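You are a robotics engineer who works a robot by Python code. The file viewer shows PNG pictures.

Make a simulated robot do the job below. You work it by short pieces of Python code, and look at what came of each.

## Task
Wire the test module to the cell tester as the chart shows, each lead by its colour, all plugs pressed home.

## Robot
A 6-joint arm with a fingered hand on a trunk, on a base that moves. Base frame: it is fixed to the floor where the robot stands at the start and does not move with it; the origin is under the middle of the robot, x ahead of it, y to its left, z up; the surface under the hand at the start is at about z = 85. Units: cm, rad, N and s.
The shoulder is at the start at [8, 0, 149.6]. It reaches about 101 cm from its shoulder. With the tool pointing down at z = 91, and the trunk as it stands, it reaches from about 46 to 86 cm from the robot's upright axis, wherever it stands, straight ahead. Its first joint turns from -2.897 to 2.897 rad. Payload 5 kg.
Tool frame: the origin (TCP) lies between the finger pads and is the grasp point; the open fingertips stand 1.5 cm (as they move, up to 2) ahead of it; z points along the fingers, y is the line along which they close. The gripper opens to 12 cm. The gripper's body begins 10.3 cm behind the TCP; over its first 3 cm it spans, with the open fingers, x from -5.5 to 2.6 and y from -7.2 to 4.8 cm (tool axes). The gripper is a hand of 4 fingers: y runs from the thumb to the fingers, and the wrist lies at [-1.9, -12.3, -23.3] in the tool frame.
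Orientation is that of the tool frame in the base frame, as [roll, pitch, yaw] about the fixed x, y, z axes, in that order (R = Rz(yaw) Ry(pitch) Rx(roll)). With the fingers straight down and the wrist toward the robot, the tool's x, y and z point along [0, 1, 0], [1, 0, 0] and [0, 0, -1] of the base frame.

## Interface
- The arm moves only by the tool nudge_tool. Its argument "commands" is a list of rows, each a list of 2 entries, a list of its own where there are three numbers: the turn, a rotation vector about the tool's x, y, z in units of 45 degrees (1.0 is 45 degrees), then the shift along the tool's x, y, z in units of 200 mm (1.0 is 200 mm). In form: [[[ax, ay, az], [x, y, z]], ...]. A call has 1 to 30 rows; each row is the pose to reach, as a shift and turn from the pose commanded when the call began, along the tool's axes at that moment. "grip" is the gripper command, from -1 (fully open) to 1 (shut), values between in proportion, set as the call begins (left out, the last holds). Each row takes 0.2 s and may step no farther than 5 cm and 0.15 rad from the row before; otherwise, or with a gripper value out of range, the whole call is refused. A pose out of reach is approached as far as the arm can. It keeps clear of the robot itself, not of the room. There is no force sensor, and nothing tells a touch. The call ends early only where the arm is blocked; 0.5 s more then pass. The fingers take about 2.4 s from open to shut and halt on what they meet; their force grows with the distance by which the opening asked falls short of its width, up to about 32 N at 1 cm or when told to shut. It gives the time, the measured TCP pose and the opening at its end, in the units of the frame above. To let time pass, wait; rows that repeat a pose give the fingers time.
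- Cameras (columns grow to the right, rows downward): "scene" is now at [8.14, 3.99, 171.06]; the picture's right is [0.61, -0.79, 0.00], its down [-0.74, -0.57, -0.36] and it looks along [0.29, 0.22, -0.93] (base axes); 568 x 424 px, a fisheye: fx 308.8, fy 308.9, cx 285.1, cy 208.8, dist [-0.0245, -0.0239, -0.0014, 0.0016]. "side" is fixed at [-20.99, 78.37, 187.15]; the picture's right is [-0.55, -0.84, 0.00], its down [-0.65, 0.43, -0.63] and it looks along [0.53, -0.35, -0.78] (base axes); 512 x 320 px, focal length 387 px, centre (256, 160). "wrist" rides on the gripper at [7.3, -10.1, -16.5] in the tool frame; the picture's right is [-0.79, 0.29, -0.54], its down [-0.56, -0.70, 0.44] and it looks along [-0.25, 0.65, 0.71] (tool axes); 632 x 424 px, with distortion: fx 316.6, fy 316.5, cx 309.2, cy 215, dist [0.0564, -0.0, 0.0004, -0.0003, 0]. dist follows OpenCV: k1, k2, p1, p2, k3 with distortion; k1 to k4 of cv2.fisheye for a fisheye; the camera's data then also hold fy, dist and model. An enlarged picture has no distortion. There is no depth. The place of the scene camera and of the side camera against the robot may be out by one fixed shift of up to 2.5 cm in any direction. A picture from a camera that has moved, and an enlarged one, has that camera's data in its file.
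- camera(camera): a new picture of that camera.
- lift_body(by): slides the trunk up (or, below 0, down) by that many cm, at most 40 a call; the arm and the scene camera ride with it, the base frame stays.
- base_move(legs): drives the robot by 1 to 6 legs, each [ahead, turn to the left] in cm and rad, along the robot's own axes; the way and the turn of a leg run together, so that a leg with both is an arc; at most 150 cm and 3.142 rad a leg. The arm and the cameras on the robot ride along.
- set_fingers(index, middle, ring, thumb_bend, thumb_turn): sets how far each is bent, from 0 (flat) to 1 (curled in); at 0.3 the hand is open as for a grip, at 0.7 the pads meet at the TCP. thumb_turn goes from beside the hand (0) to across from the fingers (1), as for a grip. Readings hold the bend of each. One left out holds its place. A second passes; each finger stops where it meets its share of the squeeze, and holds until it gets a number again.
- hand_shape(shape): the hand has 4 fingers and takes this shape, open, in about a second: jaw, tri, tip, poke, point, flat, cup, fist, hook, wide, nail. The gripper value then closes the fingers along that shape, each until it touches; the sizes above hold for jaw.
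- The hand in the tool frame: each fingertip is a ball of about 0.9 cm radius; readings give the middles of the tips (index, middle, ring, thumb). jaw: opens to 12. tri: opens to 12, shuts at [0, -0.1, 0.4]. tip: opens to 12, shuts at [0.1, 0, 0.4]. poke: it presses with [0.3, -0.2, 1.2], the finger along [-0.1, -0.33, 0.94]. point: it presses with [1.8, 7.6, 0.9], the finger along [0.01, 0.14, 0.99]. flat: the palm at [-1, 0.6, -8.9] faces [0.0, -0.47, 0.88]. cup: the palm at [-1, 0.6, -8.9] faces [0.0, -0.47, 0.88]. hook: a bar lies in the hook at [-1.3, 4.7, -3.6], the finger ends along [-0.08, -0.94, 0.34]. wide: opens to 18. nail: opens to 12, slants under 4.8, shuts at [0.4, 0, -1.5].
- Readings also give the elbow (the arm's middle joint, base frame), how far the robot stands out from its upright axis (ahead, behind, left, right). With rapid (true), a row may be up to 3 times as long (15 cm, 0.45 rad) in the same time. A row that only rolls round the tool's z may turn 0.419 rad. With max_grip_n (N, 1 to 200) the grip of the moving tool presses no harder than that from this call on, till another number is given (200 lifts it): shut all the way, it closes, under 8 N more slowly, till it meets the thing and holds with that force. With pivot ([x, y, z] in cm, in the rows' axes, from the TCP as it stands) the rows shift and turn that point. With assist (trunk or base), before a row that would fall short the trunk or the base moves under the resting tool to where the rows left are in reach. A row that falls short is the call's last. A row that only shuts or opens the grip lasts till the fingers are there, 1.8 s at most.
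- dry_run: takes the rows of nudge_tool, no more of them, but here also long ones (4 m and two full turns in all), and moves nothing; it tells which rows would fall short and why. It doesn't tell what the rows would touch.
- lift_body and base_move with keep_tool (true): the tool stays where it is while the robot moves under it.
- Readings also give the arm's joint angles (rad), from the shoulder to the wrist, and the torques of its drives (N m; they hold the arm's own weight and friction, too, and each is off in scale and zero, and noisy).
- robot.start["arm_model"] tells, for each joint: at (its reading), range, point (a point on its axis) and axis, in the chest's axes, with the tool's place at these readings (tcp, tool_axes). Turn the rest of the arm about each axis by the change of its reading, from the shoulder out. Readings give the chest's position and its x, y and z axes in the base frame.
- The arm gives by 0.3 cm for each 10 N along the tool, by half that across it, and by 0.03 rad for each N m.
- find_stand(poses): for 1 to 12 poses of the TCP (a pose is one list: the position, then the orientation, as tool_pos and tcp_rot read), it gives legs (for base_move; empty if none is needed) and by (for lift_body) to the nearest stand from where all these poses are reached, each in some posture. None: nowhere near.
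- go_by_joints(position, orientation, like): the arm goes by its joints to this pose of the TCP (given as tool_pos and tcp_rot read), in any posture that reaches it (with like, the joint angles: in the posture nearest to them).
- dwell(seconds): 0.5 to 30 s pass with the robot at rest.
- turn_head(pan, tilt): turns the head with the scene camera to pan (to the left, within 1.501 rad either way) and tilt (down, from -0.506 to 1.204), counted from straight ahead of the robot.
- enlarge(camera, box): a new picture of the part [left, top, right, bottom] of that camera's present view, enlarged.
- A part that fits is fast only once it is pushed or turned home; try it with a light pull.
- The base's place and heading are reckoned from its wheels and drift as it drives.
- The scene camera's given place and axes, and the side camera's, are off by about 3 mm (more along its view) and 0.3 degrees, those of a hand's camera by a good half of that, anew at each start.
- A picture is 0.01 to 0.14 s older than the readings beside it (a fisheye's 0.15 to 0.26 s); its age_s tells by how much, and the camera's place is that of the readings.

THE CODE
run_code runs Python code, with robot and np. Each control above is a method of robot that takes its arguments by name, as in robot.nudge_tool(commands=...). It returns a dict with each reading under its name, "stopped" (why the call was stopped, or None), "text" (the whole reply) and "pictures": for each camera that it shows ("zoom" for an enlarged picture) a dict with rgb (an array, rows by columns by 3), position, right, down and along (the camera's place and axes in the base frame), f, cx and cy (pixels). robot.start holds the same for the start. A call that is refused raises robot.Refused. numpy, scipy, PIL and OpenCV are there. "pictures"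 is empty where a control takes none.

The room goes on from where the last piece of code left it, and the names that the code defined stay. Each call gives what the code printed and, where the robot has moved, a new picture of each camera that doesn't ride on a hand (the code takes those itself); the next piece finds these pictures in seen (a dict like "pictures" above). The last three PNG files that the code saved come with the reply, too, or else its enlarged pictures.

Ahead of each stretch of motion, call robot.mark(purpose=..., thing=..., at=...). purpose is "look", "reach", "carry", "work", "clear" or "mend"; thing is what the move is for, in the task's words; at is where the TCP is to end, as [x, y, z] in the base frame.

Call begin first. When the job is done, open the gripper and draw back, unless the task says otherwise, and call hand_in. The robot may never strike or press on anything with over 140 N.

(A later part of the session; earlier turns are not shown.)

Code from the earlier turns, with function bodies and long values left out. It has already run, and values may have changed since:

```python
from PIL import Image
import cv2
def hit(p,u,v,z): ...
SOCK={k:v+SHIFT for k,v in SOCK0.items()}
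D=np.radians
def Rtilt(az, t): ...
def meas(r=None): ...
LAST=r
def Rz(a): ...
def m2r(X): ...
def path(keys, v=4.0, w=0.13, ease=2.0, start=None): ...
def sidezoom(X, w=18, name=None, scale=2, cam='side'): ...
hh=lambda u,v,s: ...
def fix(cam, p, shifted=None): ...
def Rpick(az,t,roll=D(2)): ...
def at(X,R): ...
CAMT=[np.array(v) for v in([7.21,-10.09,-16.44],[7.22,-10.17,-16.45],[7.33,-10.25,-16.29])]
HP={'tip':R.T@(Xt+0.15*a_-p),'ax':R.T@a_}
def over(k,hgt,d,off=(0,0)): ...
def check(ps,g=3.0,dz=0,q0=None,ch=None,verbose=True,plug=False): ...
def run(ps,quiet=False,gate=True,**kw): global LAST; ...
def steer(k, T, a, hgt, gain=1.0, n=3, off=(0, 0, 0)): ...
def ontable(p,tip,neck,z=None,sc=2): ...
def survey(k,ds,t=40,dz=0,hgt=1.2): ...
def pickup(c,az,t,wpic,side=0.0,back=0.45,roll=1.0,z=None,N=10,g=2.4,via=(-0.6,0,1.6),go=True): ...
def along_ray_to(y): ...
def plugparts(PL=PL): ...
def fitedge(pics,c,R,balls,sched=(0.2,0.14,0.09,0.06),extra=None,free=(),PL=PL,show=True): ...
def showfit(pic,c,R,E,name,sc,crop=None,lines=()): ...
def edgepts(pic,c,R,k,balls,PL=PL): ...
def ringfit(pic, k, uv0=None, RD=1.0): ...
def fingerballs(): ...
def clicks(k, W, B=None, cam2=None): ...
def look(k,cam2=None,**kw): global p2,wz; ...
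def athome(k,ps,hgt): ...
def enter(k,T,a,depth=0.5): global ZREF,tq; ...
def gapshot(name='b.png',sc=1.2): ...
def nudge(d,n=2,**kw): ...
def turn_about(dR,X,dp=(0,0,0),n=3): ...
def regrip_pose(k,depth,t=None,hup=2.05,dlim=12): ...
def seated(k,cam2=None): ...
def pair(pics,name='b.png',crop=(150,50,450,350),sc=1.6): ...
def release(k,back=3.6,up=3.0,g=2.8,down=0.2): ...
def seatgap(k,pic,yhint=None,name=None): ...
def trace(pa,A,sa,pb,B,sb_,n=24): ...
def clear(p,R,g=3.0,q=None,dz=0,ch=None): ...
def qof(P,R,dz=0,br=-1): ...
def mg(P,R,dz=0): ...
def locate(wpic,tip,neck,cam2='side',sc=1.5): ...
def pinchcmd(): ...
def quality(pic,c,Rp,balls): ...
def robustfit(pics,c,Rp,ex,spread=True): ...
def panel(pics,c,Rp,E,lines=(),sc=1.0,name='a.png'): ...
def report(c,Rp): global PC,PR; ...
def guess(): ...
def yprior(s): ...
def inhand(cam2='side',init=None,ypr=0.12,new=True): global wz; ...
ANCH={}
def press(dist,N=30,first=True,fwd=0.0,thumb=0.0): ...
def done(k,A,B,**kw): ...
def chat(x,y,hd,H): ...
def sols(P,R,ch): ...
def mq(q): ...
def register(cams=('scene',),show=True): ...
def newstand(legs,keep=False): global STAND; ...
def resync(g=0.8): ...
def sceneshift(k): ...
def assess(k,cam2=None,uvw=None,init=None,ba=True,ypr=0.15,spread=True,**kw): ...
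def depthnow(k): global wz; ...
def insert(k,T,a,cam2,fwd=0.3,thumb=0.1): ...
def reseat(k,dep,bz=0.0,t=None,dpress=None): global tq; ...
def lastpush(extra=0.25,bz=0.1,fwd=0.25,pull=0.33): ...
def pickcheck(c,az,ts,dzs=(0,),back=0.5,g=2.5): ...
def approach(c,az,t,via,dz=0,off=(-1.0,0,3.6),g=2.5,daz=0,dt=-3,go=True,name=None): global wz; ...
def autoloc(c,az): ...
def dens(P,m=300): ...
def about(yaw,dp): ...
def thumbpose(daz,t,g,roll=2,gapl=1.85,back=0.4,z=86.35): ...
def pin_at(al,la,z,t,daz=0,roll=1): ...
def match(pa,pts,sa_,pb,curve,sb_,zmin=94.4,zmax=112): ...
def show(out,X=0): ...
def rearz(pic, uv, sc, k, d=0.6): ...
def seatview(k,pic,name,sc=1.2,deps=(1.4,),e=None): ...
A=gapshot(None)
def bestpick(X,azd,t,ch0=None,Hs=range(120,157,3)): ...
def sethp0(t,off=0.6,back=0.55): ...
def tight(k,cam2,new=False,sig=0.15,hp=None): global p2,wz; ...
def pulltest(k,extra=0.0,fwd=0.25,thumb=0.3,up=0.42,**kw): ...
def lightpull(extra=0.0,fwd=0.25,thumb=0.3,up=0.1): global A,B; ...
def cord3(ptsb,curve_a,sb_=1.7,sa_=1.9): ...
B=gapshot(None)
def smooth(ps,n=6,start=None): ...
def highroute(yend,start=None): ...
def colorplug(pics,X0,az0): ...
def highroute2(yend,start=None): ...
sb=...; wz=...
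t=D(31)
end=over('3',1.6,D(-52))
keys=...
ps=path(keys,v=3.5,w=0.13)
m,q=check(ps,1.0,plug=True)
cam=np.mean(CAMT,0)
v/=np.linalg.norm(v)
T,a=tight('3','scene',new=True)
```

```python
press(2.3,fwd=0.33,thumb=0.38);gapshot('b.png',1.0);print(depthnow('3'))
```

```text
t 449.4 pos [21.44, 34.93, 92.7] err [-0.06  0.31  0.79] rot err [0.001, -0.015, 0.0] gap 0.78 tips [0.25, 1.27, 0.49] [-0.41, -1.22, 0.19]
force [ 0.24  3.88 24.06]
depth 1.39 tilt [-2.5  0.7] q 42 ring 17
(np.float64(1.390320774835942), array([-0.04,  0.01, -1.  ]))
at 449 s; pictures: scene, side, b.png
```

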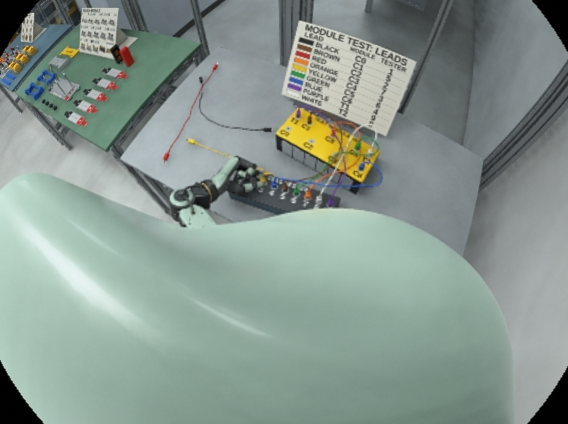

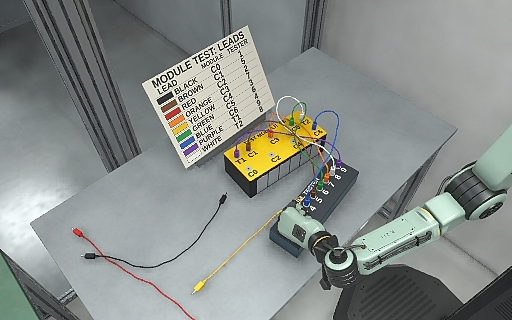

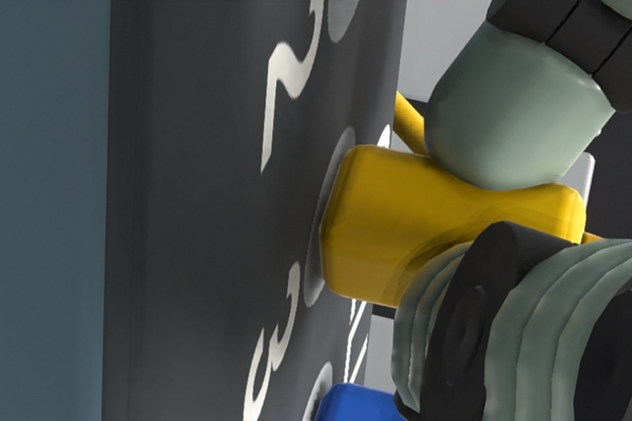

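```python
lightpull(0.0,fwd=0.35,thumb=0.25,up=0.35)
```

```text
t 450.3 pos [21.48, 34.99, 92.92] err [ 0.02 -0.06 -0.13] rot err [-0.004, -0.002, 0.002] gap 0.78 tips [0.19, 1.23, 0.49] [-0.19, -1.3, 0.28]
force [-0.77  2.49  0.83]
t 451.0 pos [21.57, 34.87, 93.04] err [ 0.11 -0.18 -0.19] rot err [-0.003, 0.002, -0.0] gap 0.78 tips [0.25, 1.27, 0.58] [-0.19, -1.3, 0.28]
force [ 0.52  2.15 -6.04]
tool rose 0.34
at 451 s; pictures: scene, side, b.png
```

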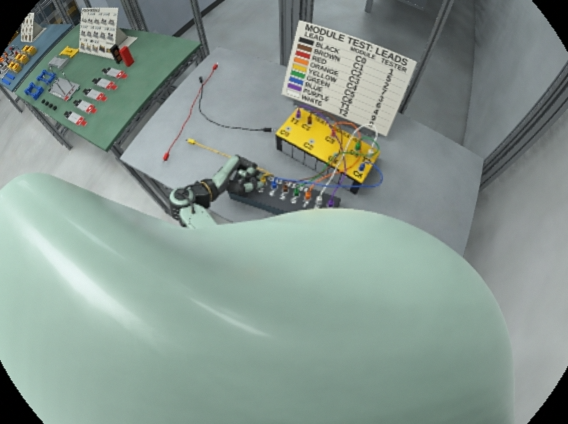

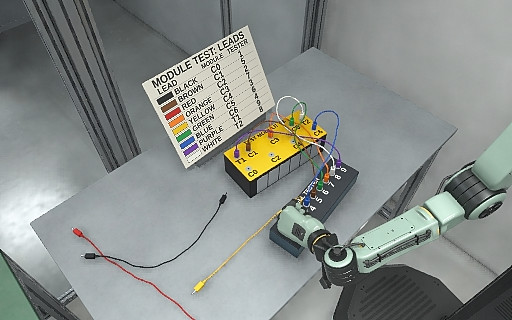

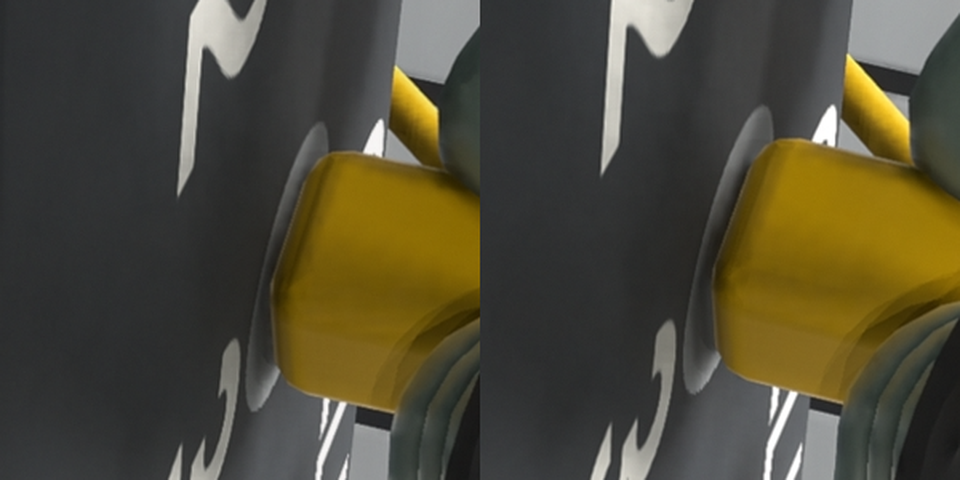

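```python
done('3',A,B,down=0.35)
sa0=sidezoom([20,69,86],42,None,1.5,'side');sb0=sidezoom([20,69,86],48,None,1.4,'scene')
Image.fromarray(np.hstack([np.asarray(sa0['rgb'])[:320],np.asarray(sb0['rgb'])[124:444]]).astype(np.uint8)).save('b.png')
sa=sidezoom([42,22,96],42,None,1.3,'side');sb=sidezoom([41,22,96],46,None,1.2,'scene')
Image.fromarray(np.hstack([cv2.resize(np.asarray(sa['rgb']).astype(np.uint8),None,fx=1.5,fy=1.5,interpolation=cv2.INTER_CUBIC),np.asarray(sb['rgb'])[44:524].astype(np.uint8)])).save('c.png')
```

```text
t 452.7 pos [19.23, 37.57, 95.77] err [ 0.1  -0.22 -0.11] rot err [-0.003, 0.0, 0.001] gap 2.93 tips [0.03, 2.45, 0.5] [-0.02, -2.4, 0.46]
3 gap 0.019 good pts 84 ring score 21 tilt [-0.3  0.7]
at 453 s; pictures: scene, side, a.png, b.png, c.png
```

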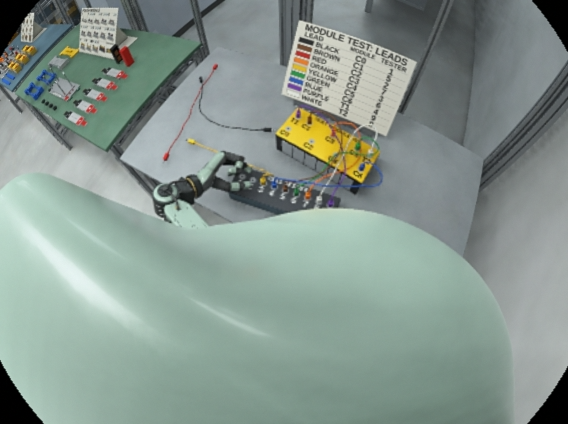

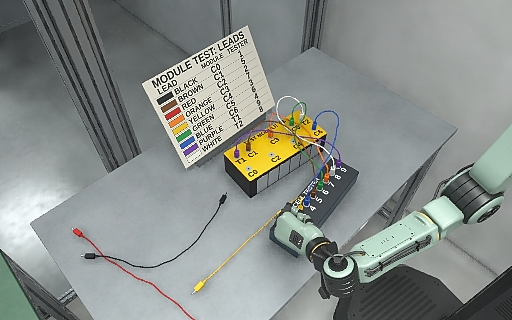

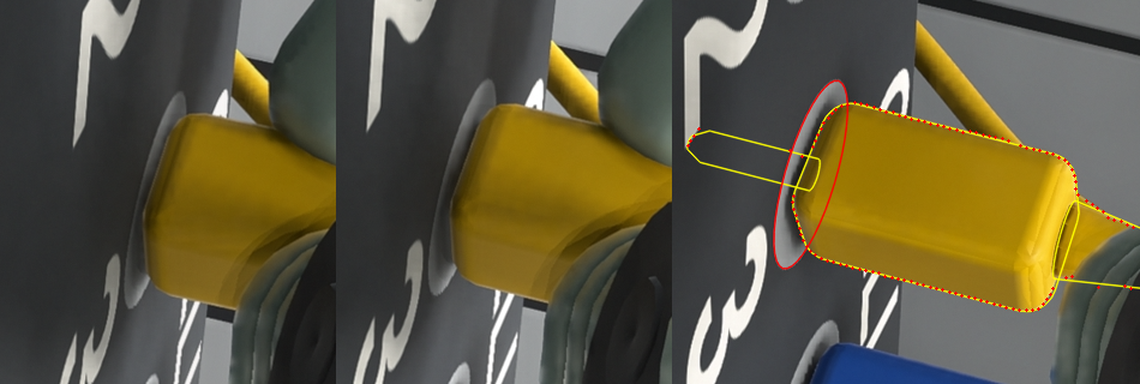

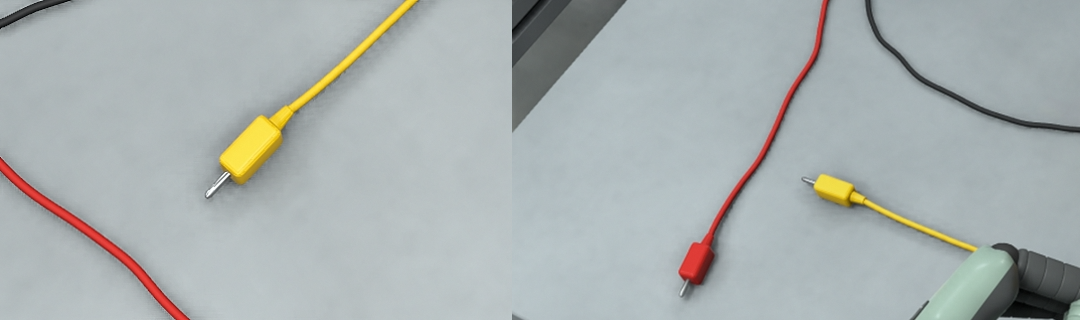

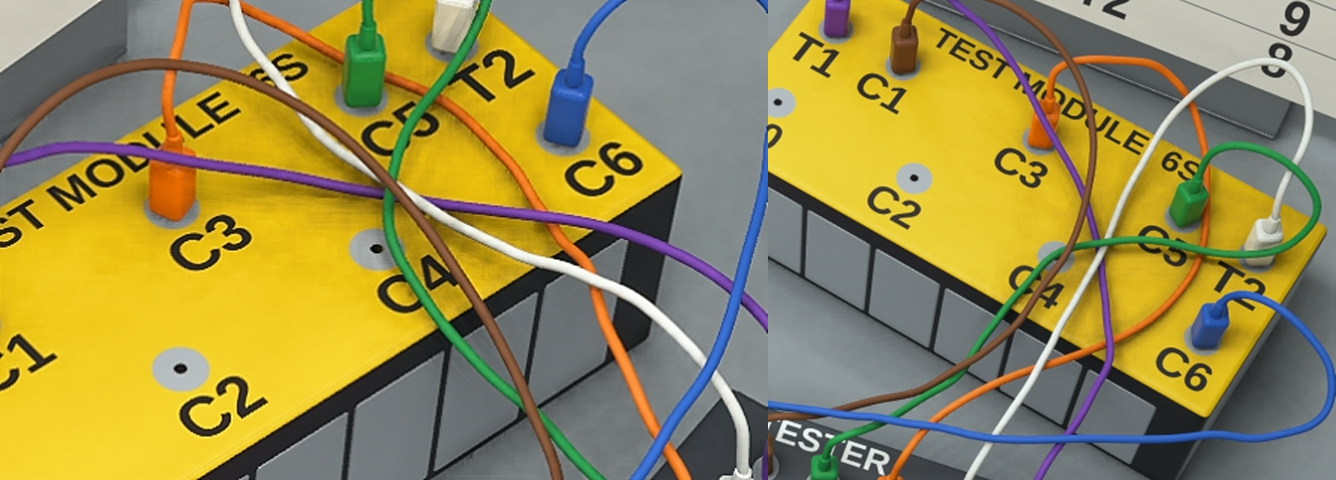

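```python
c,az=ontable(fix('side',sa0),(206,197),(291,108),sc=1.0);cb,ab=ontable(fix('scene',sb0),(802-512,178+124),(865-512,202+124),sc=1.0);c=(c+cb)/2;az=(az+ab)/2
survey('C4',[-75,-65,-55,-45],t=38,dz=0);pickcheck(c,az,[38,42])
via=[at([18,43,101],Rtilt(D(124),D(-46))),at([20,59,98],Rtilt(D(111),D(8)))]
c,az=approach(c,az,D(40),via,name='yellow lead, free plug',off=(-1.0,0.2,3.4))
```

```text
centre [20.85 68.23 85.58] az 106.6 len 5.24
centre [20.69 68.23 85.58] az 105.3 len 5.21
-75 q [-0.8   0.29  0.    1.34 -1.04 -1.41  0.28] m 0.59 elbow 18.7 side tip/neck -3.6 -1.4 scene 0.2 1.0 {'plugs': (1.1, 'index1/C3'), 'cord': (-0.2, 'thumb0/brown')}
-65 q [-0.79  0.19  0.    1.47 -0.99 -1.28  0.15] m 0.73 elbow 16.1 side tip/neck -3.2 -1.9 scene 0.1 1.0 {'plugs': (1.7, 'middle1/C3'), 'cord': (-0.4, 'thumb0/brown')}
-55 q [-0.77  0.1   0.    1.59 -0.92 -1.13  0.  ] m 0.88 elbow 13.8 side tip/neck -1.9 -2.4 scene -0.0 1.0 {'plugs': (2.4, 'middle1/C3'), 'cord': (-0.6, 'thumb0/brown')}
-45 q [-0.72  0.02  0.    1.68 -0.8  -0.97 -0.17] m 0.88 elbow 11.6 side tip/neck -1.8 -1.8 scene -0.2 1.0 {'cord': (-0.8, 'thumb0/brown')}
t 38 [(0, 0.26)] {}
t 42 [(0, 0.22)] {}
15 rows; margin (0.32, 5.0, 2.0) elbow x 9.4 max dq 0.23 q end [-1.16  0.47  0.    0.79 -0.45 -0.42  1.44] {'tester': (4.8, 'thumb0', 0), 'table': (3.2, 'index0', 14), 'plugs': (4.0, 'thumb0/3', 0)}
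t 456.2 pos [20.99, 66.92, 89.4] err [ 0.02 -0.04  0.11] rot err [-0.007, 0.001, -0.004] gap 2.44 tips [0.1, 2.16, 0.53] [-0.08, -2.28, 0.42]
plug at [20.64 68.5  85.58] az 106.2 q 79 moved [-0.14  0.26 -0.  ]
at 456 s; pictures: scene, side, a.png
```

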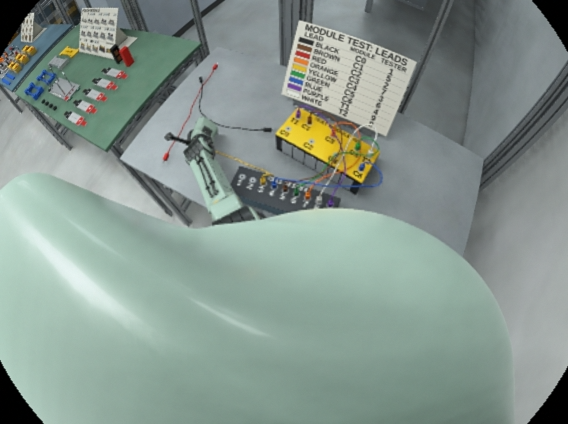

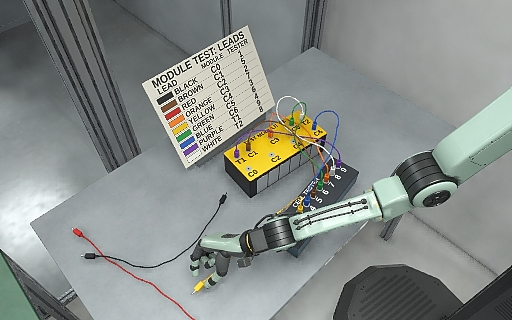

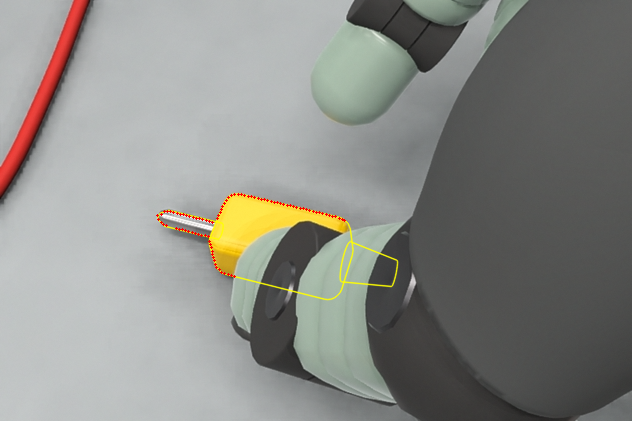

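```python
pickup(c,az+D(1),D(40),wz,back=0.6,roll=1.5,z=86.08,N=12,g=2.5)
sethp0(40);inhand(None);along_ray_to(-0.25)
P0=pinchcmd();dd=D(-62)
t=np.arctan2(HP['ax'][2],HP['ax'][0])-D(4);HP['tip']=HP['tip']+0.22*np.array([np.sin(t),0,-np.cos(t)]);HP['ax']=np.array([np.cos(t),-0.03,np.sin(t)]);HP['ax']/=np.linalg.norm(HP['ax']);print(HP)
end=over('C4',5,dd,off=(-0.4,3.2))
keys=[at(P0+[0,-0.4,5],Rpick(az,D(38),D(1.5))),at([30,58,106],Rtilt(D(125),D(12))),at([40,39,115],Rtilt(D(135),D(-35))),(end[0]+[0,1.5,4],Rz(D(6))@end[1]),end]
ps=path(keys,v=3.6,w=0.13);m,q=check(ps,1.0,plug=True)
if m>0.03 and LAST['finger_gap']>0.5:
    robot.mark(purpose='carry',thing='yellow plug to module socket C4',at=over('C4',1.4,dd)[0].tolist())
    run(ps,grip=1,max_grip_n=18);resync()
    sb=sidezoom([41,23,99],50,'b.png',1.6,'scene');wb=sidezoom(m2r(SOCK['C4']+[0,1,4]),120,'c.png',1.5,cam='wrist')
    inhand('scene')
```

```text
5 rows; margin (0.41, 3.0, 4.0) elbow x 16.8 max dq 0.21 q end [-1.15  0.59  0.    0.44 -0.9  -0.17  1.92] {'table': (0.3, 'thumb0', 4)}
t 457.6 pos [20.95, 67.76, 86.5] err [-0.03  0.07  0.15] rot err [0.01, 0.001, -0.0] gap 2.51 tips [0.1, 2.16, 0.53] [0.22, -2.16, 0.28]
tips [[22.9, 68.8, 86.22], [18.79, 67.46, 86.37]] aim [20.82 67.92 86.08]
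t 458.9 pos [20.88, 67.83, 86.33] err [-0.1   0.14 -0.02] rot err [0.009, 0.004, -0.001] gap 0.96 tips [0.14, 1.3, 0.46] [0.36, -1.59, 0.36]
edge fit: n [60] inliers 0.98 sd tip [0.07 0.1  0.16]
centre [20.6  68.55 85.28] elev -2.0
t_eff 42.6 skew 1.3 pinch in plug [-0.35 -0.18 -0.88] tip [ 1.96 -0.02  3.2 ]
tip [ 2.05 -0.19  2.88]
{'tip': array([ 2.19, -0.19,  2.71]), 'ax': array([ 0.78, -0.03,  0.62]), 'y': array([-0.11,  0.99,  0.09])}
22 rows; margin (0.47, 5.0, 13.0) elbow x 15.7 max dq 0.28 q end [-0.84  0.2   0.    1.56 -0.98 -1.31  0.09] {'table': (1.1, 'index0', 0), 'plugs': (5.0, 'index0/C3', 21), 'cord': (4.2, 'index0/brown', 21), 'pin': (0.7, 'table', 0)}
t 464.0 pos [42.19, 25.24, 102.58] err [ 0.04 -0.19 -0.35] rot err [0.003, -0.001, 0.001] gap 0.89 tips [0.14, 1.3, 0.46] [0.33, -1.49, 0.27]
edge fit: n [67, 61] inliers 0.95 sd tip [0.02 0.01 0.01]
centre [ 42.46  24.62 101.87] elev -86.7
t_eff 40.4 skew 1.0 pinch in plug [-0.31 -0.03 -0.53] tip [ 2.26 -0.03  2.78]
at 464 s; pictures: scene, side, b.png, c.png, a.png
```

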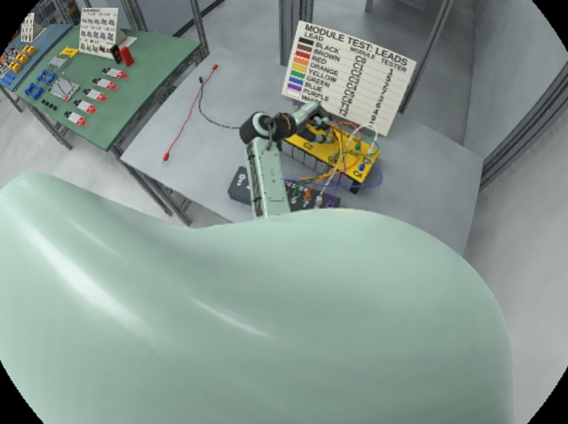

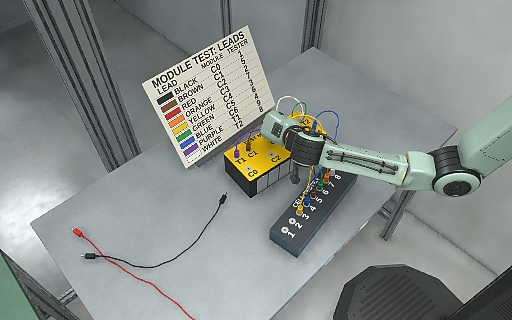

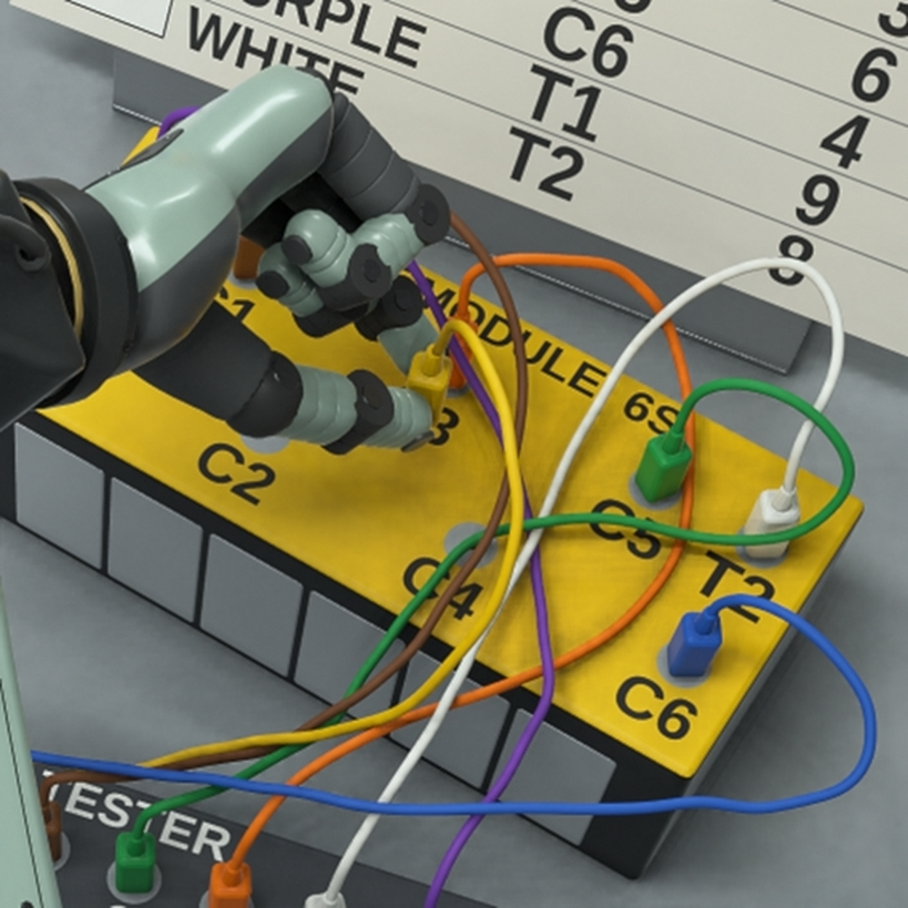

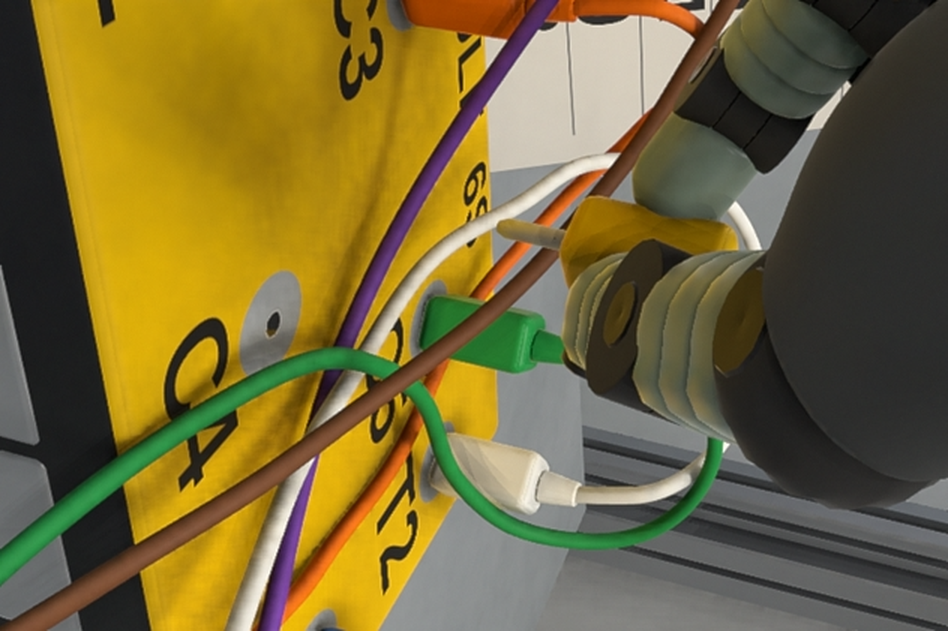

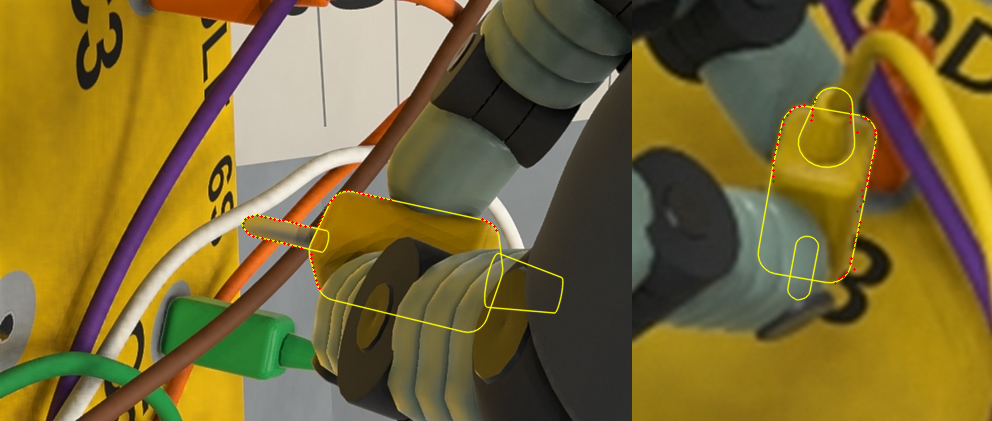

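```python
import inspect
_=sidezoom(m2r(SOCK['C4']+[0,0,1]),110,'a.png',cam='wrist')
_=sidezoom(m2r(SOCK['C4']+[0,0,1]),80,'b.png',cam='scene')
_=sidezoom(SOCK['C4']+[0,0,1],80,'c.png',cam='side')
print(meas(),HP,LAST['finger_gap'])
```

```text
(array([ 42.19,  25.24, 102.58]), array([[-0.27,  0.88,  0.38],
       [ 0.56,  0.47, -0.68],
       [-0.78,  0.03, -0.63]])) {'tip': array([ 2.26, -0.03,  2.78]), 'ax': array([0.76, 0.02, 0.65]), 'y': array([-0.04,  1.  ,  0.02])} 0.89
at 464 s; pictures: a.png, b.png, c.png
```

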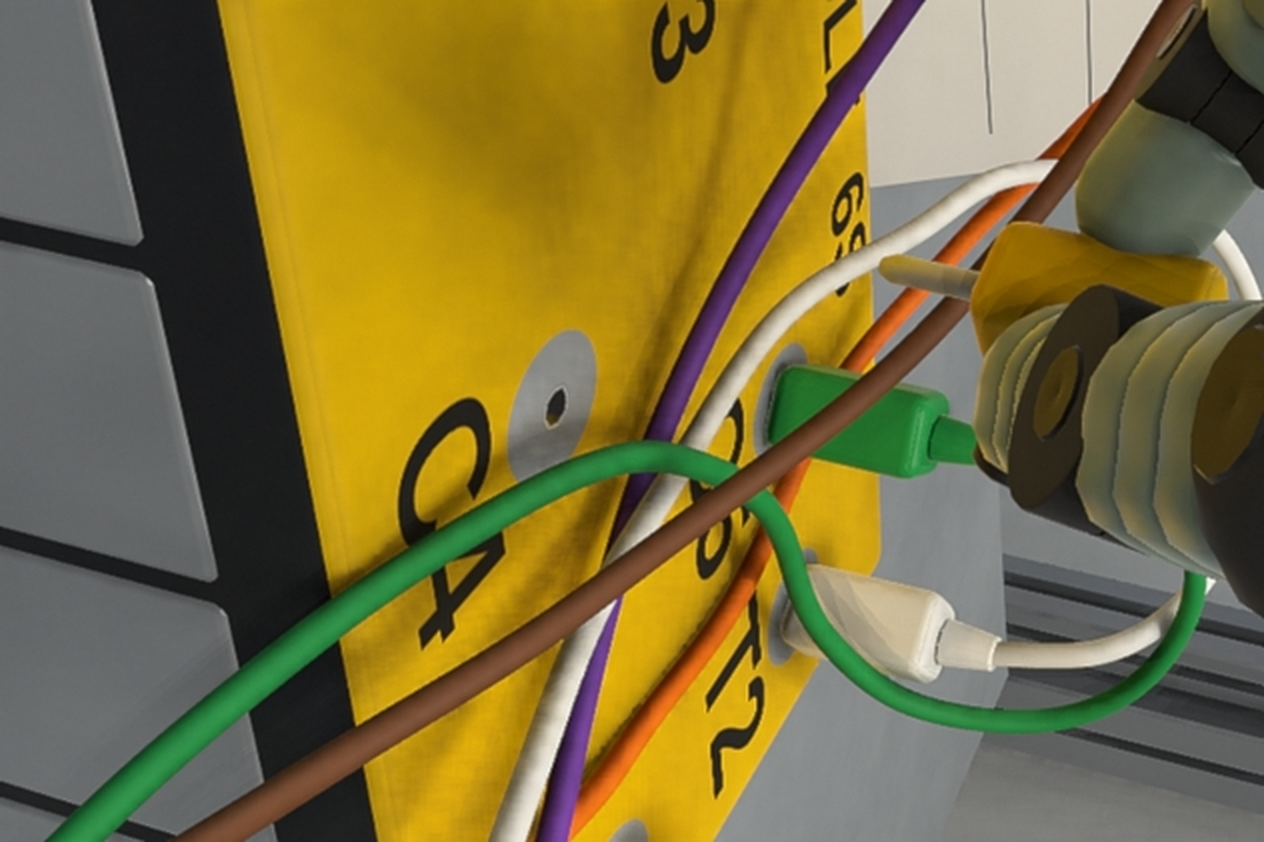

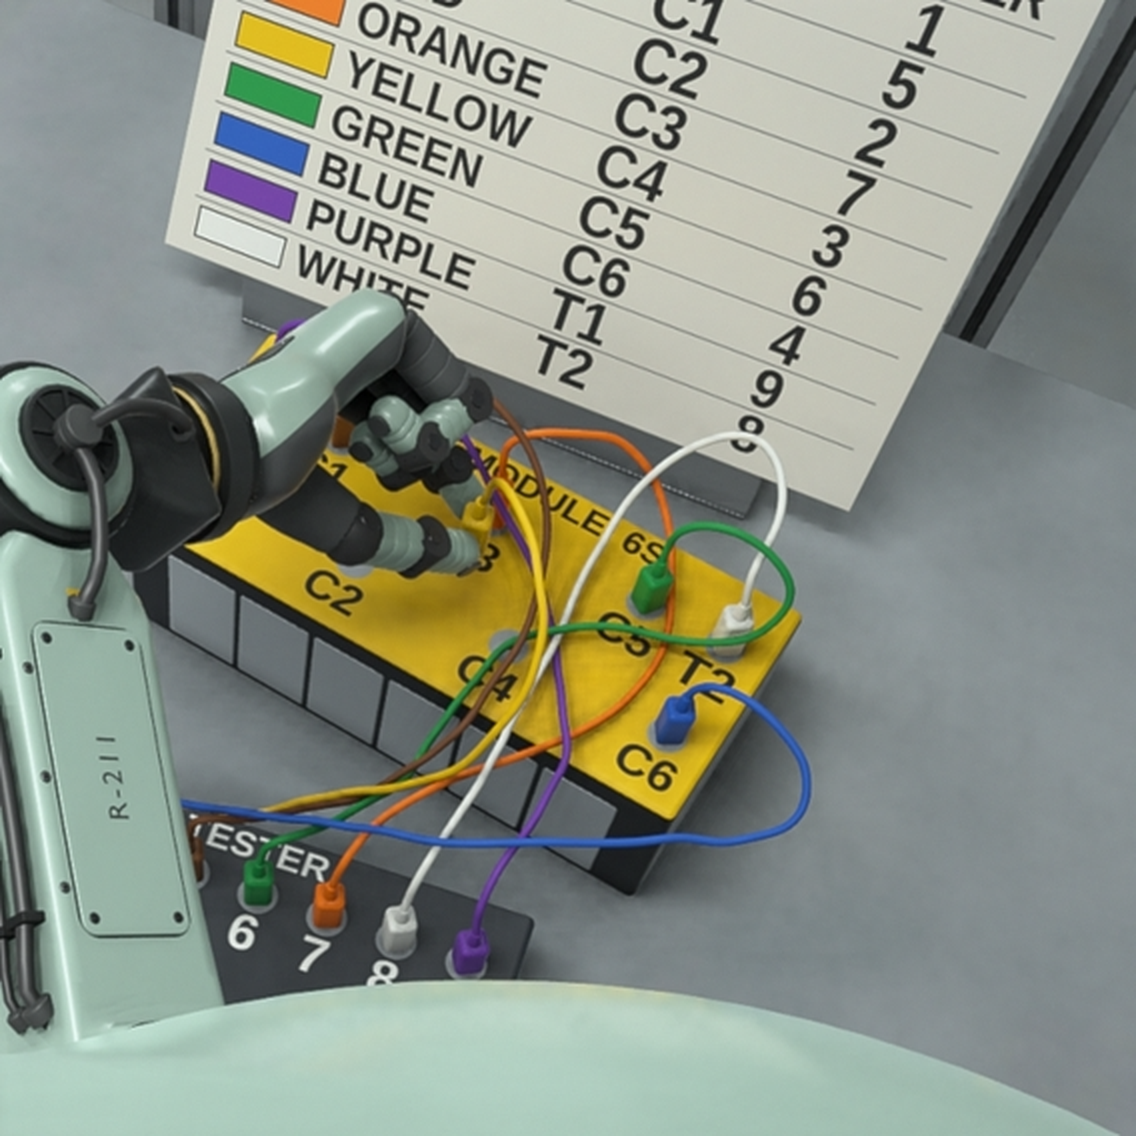

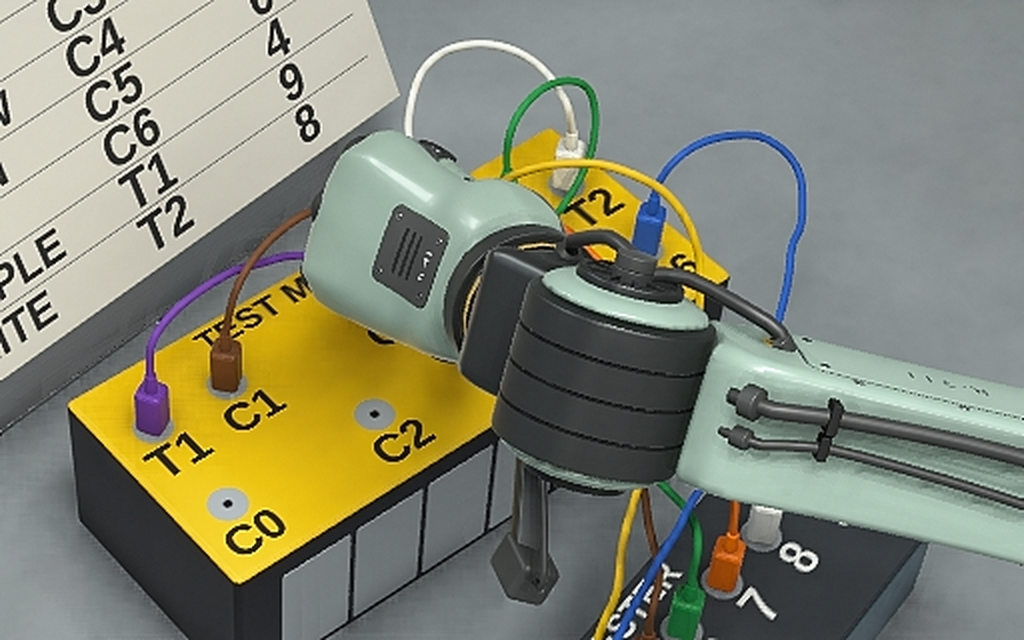

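```python
resync()
keys=[over('C4',0.9,dd,off=(-0.3,3.0)),over('C4',0.3,dd,off=(-0.1,1.6)),over('C4',0.28,dd,off=(-0.3,-0.8)),over('C4',0.28,dd,off=(-1.2,-2.8))]
ps=path(keys,v=1.3);m,q=check(ps,1.0,plug=True)
ps2=path([over('C4',0.45,dd)],v=1.3,start=keys[-1])
print(len(ps),len(ps2))
```

```text
10 rows; margin (0.71, 5.0, 0.0) elbow x 13.5 max dq 0.03 q end [-0.74  0.09  0.    1.6  -0.91 -1.22  0.07] {'module': (2.6, 'index0', 9), 'plugs': (2.7, 'index0/C3', 4), 'cord': (-0.2, 'index0/brown', 6), 'pin': (0.4, 'module', 9)}
10 5
at 464 s; pictures: none, as the robot has not moved
```

```python
run(ps+ps2,grip=1,max_grip_n=18);resync()
_=sidezoom(m2r(SOCK['C4']+[0,0,1]),80,'b.png',cam='wrist')
_=sidezoom(m2r(SOCK['C4']+[0,0,1]),40,'c.png',cam='scene')
T,a=tight('C4','scene',new=True)
```

```text
t 467.5 pos [42.8, 22.26, 98.46] err [ 0.2   0.11 -0.05] rot err [-0.002, -0.003, 0.001] gap 0.73 tips [0.14, 1.3, 0.46] [0.27, -1.41, 0.46]
ring 28 anchor [0.1  0.06 0.13] propagated [0.21 0.11 0.41]
edge fit: n [68, 55] inliers 0.90 sd tip [0.05 0.03 0.01]
t_eff 40.1 skew 1.2 pinch in plug [-0.36 -0.03 -0.51] tip [ 2.29 -0.03  2.88]
tip - socket [0.24 0.06 0.32] tilt deg [0.2 0.3]
at 468 s; pictures: scene, side, b.png, c.png, a.png
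```

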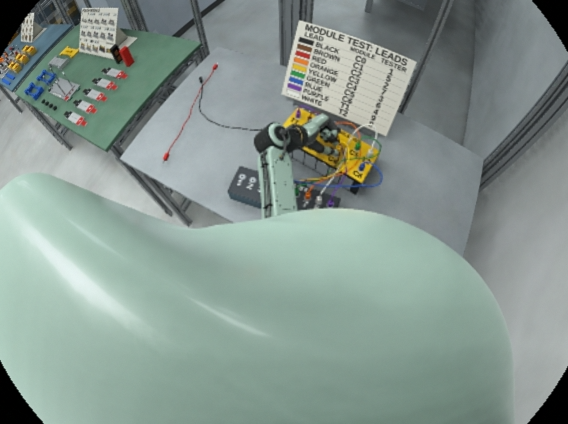

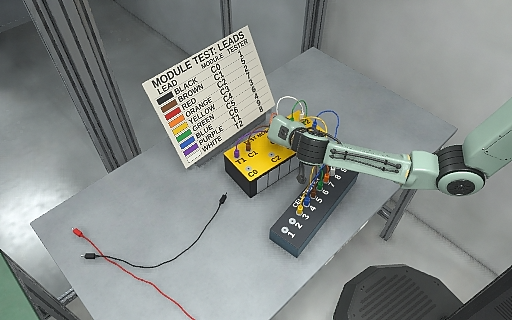

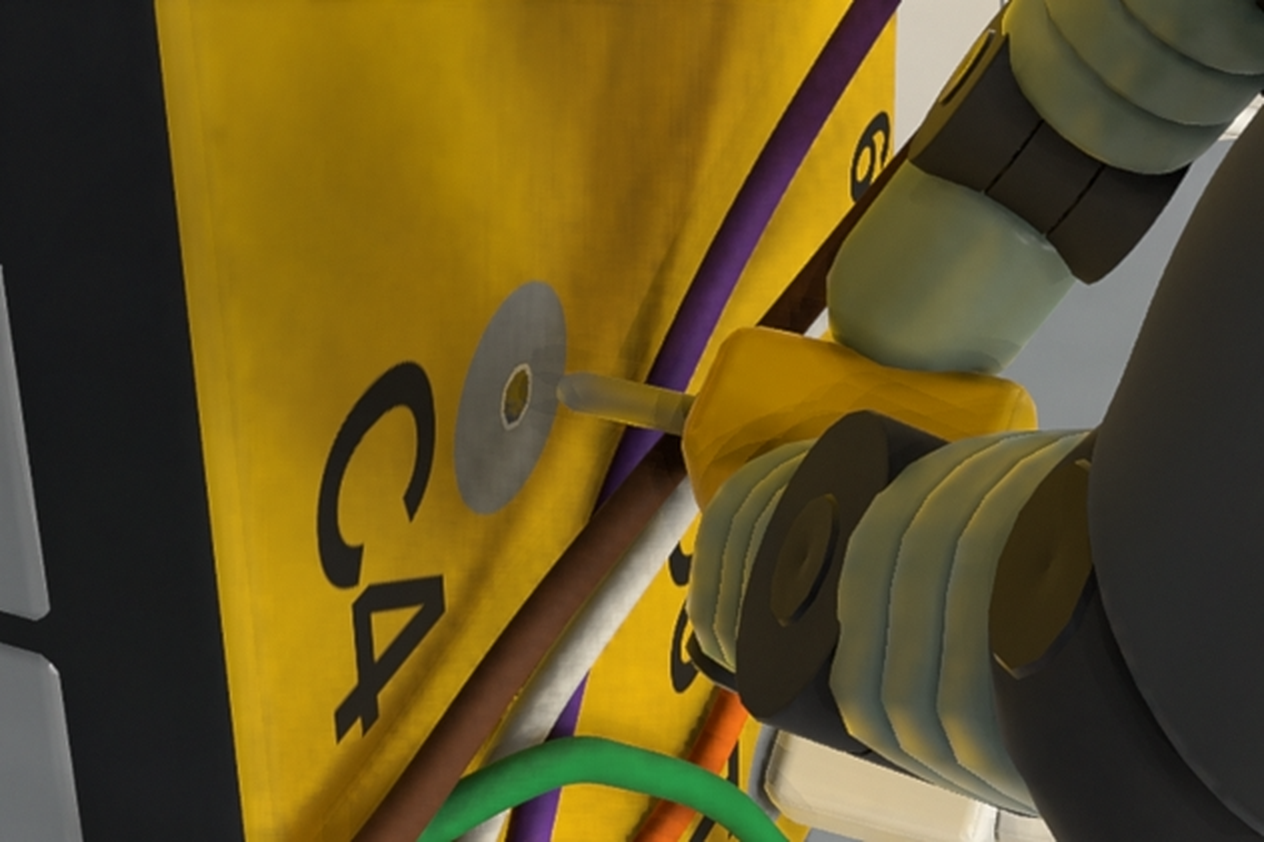

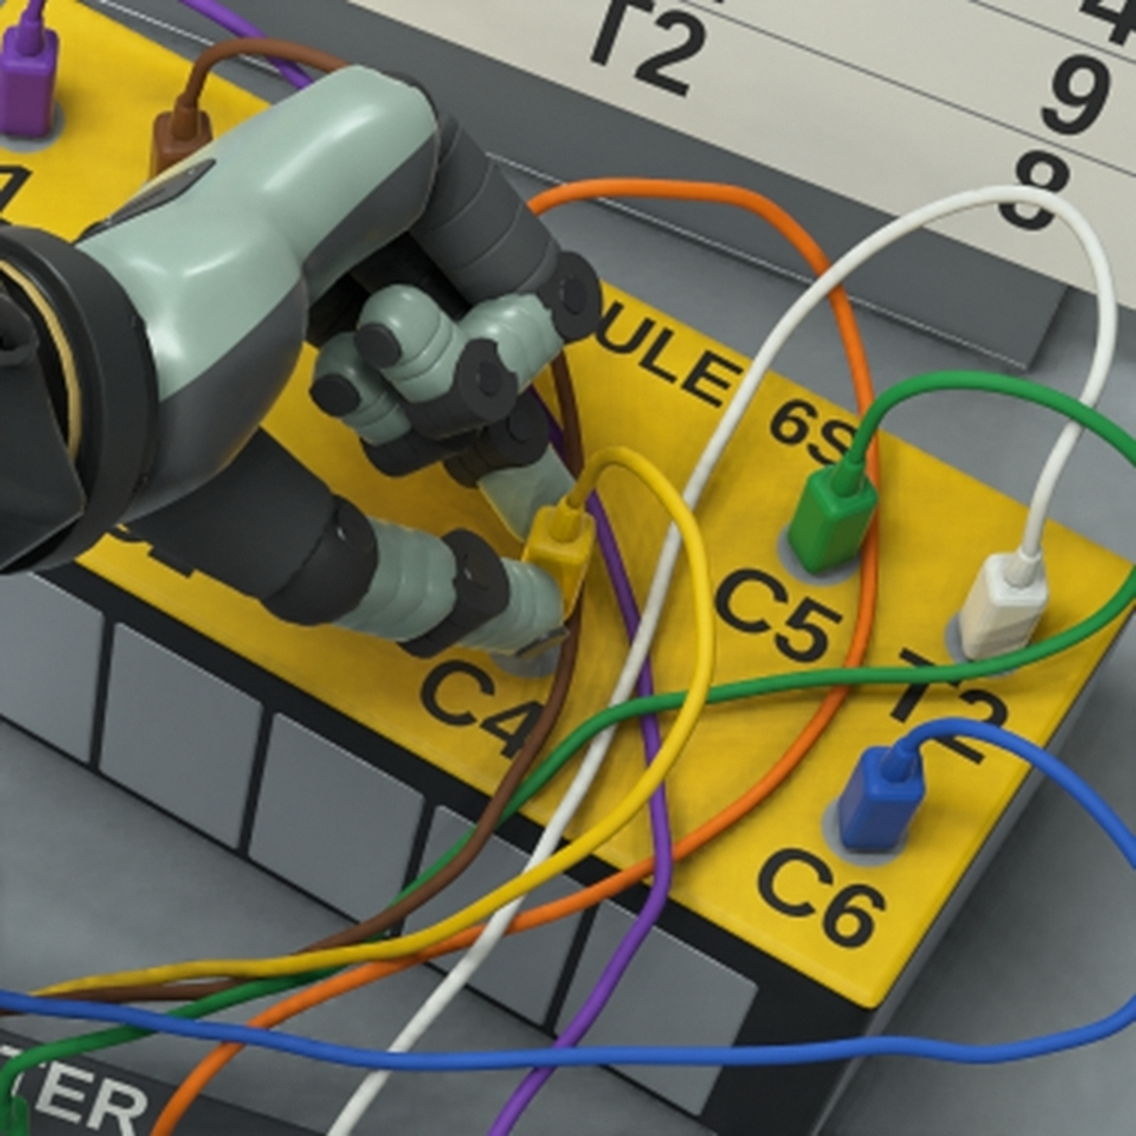

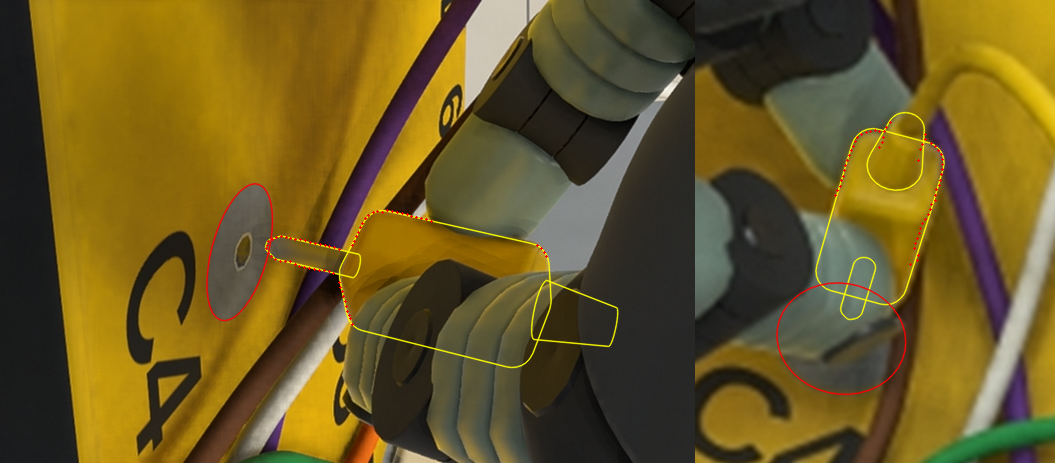

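```python
pw=sidezoom(m2r(SOCK['C4']+[0,0,1]),80,'b.png',cam='wrist');ps_=sidezoom(m2r(SOCK['C4']+[0,0,1]),40,'c.png',cam='scene')
fa=fix('wrist',pw);fa['position']=fa['position']+ANCH['wrist'];fb=fix('scene',ps_);fb['position']=fb['position']+ANCH['scene']
curve=[(480,840),(520,775),(550,720),(567,670),(574,620),(577,560),(575,490),(570,420),(560,360)]
pts=[(400,820),(480,700),(560,590),(620,510),(670,455),(790,310),(840,240),(890,175)]
show(match(fa,pts,2,fb,curve,2),m2r(SOCK['C4']))
print(PR if 'PR' in globals() else None)
```

```text
[([-3.0, -2.0, 0.6], 0.0)]
[([-1.7, -1.7, 0.6], 0.0)]
[([-0.6, -1.4, 0.8], 0.0)]
[([0.1, -1.0, 1.0], 0.0)]
[([0.6, -0.6, 1.2], 0.0)]
[([1.9, 0.3, 1.8], 0.0)]
[([2.5, 0.8, 2.0], 0.0)]
[([3.0, 1.2, 2.3], 0.0)]
[[ 0.    0.93  0.36]
 [ 0.01  0.36 -0.93]
 [-1.    0.01 -0.  ]]
at 468 s; pictures: b.png, c.png
```

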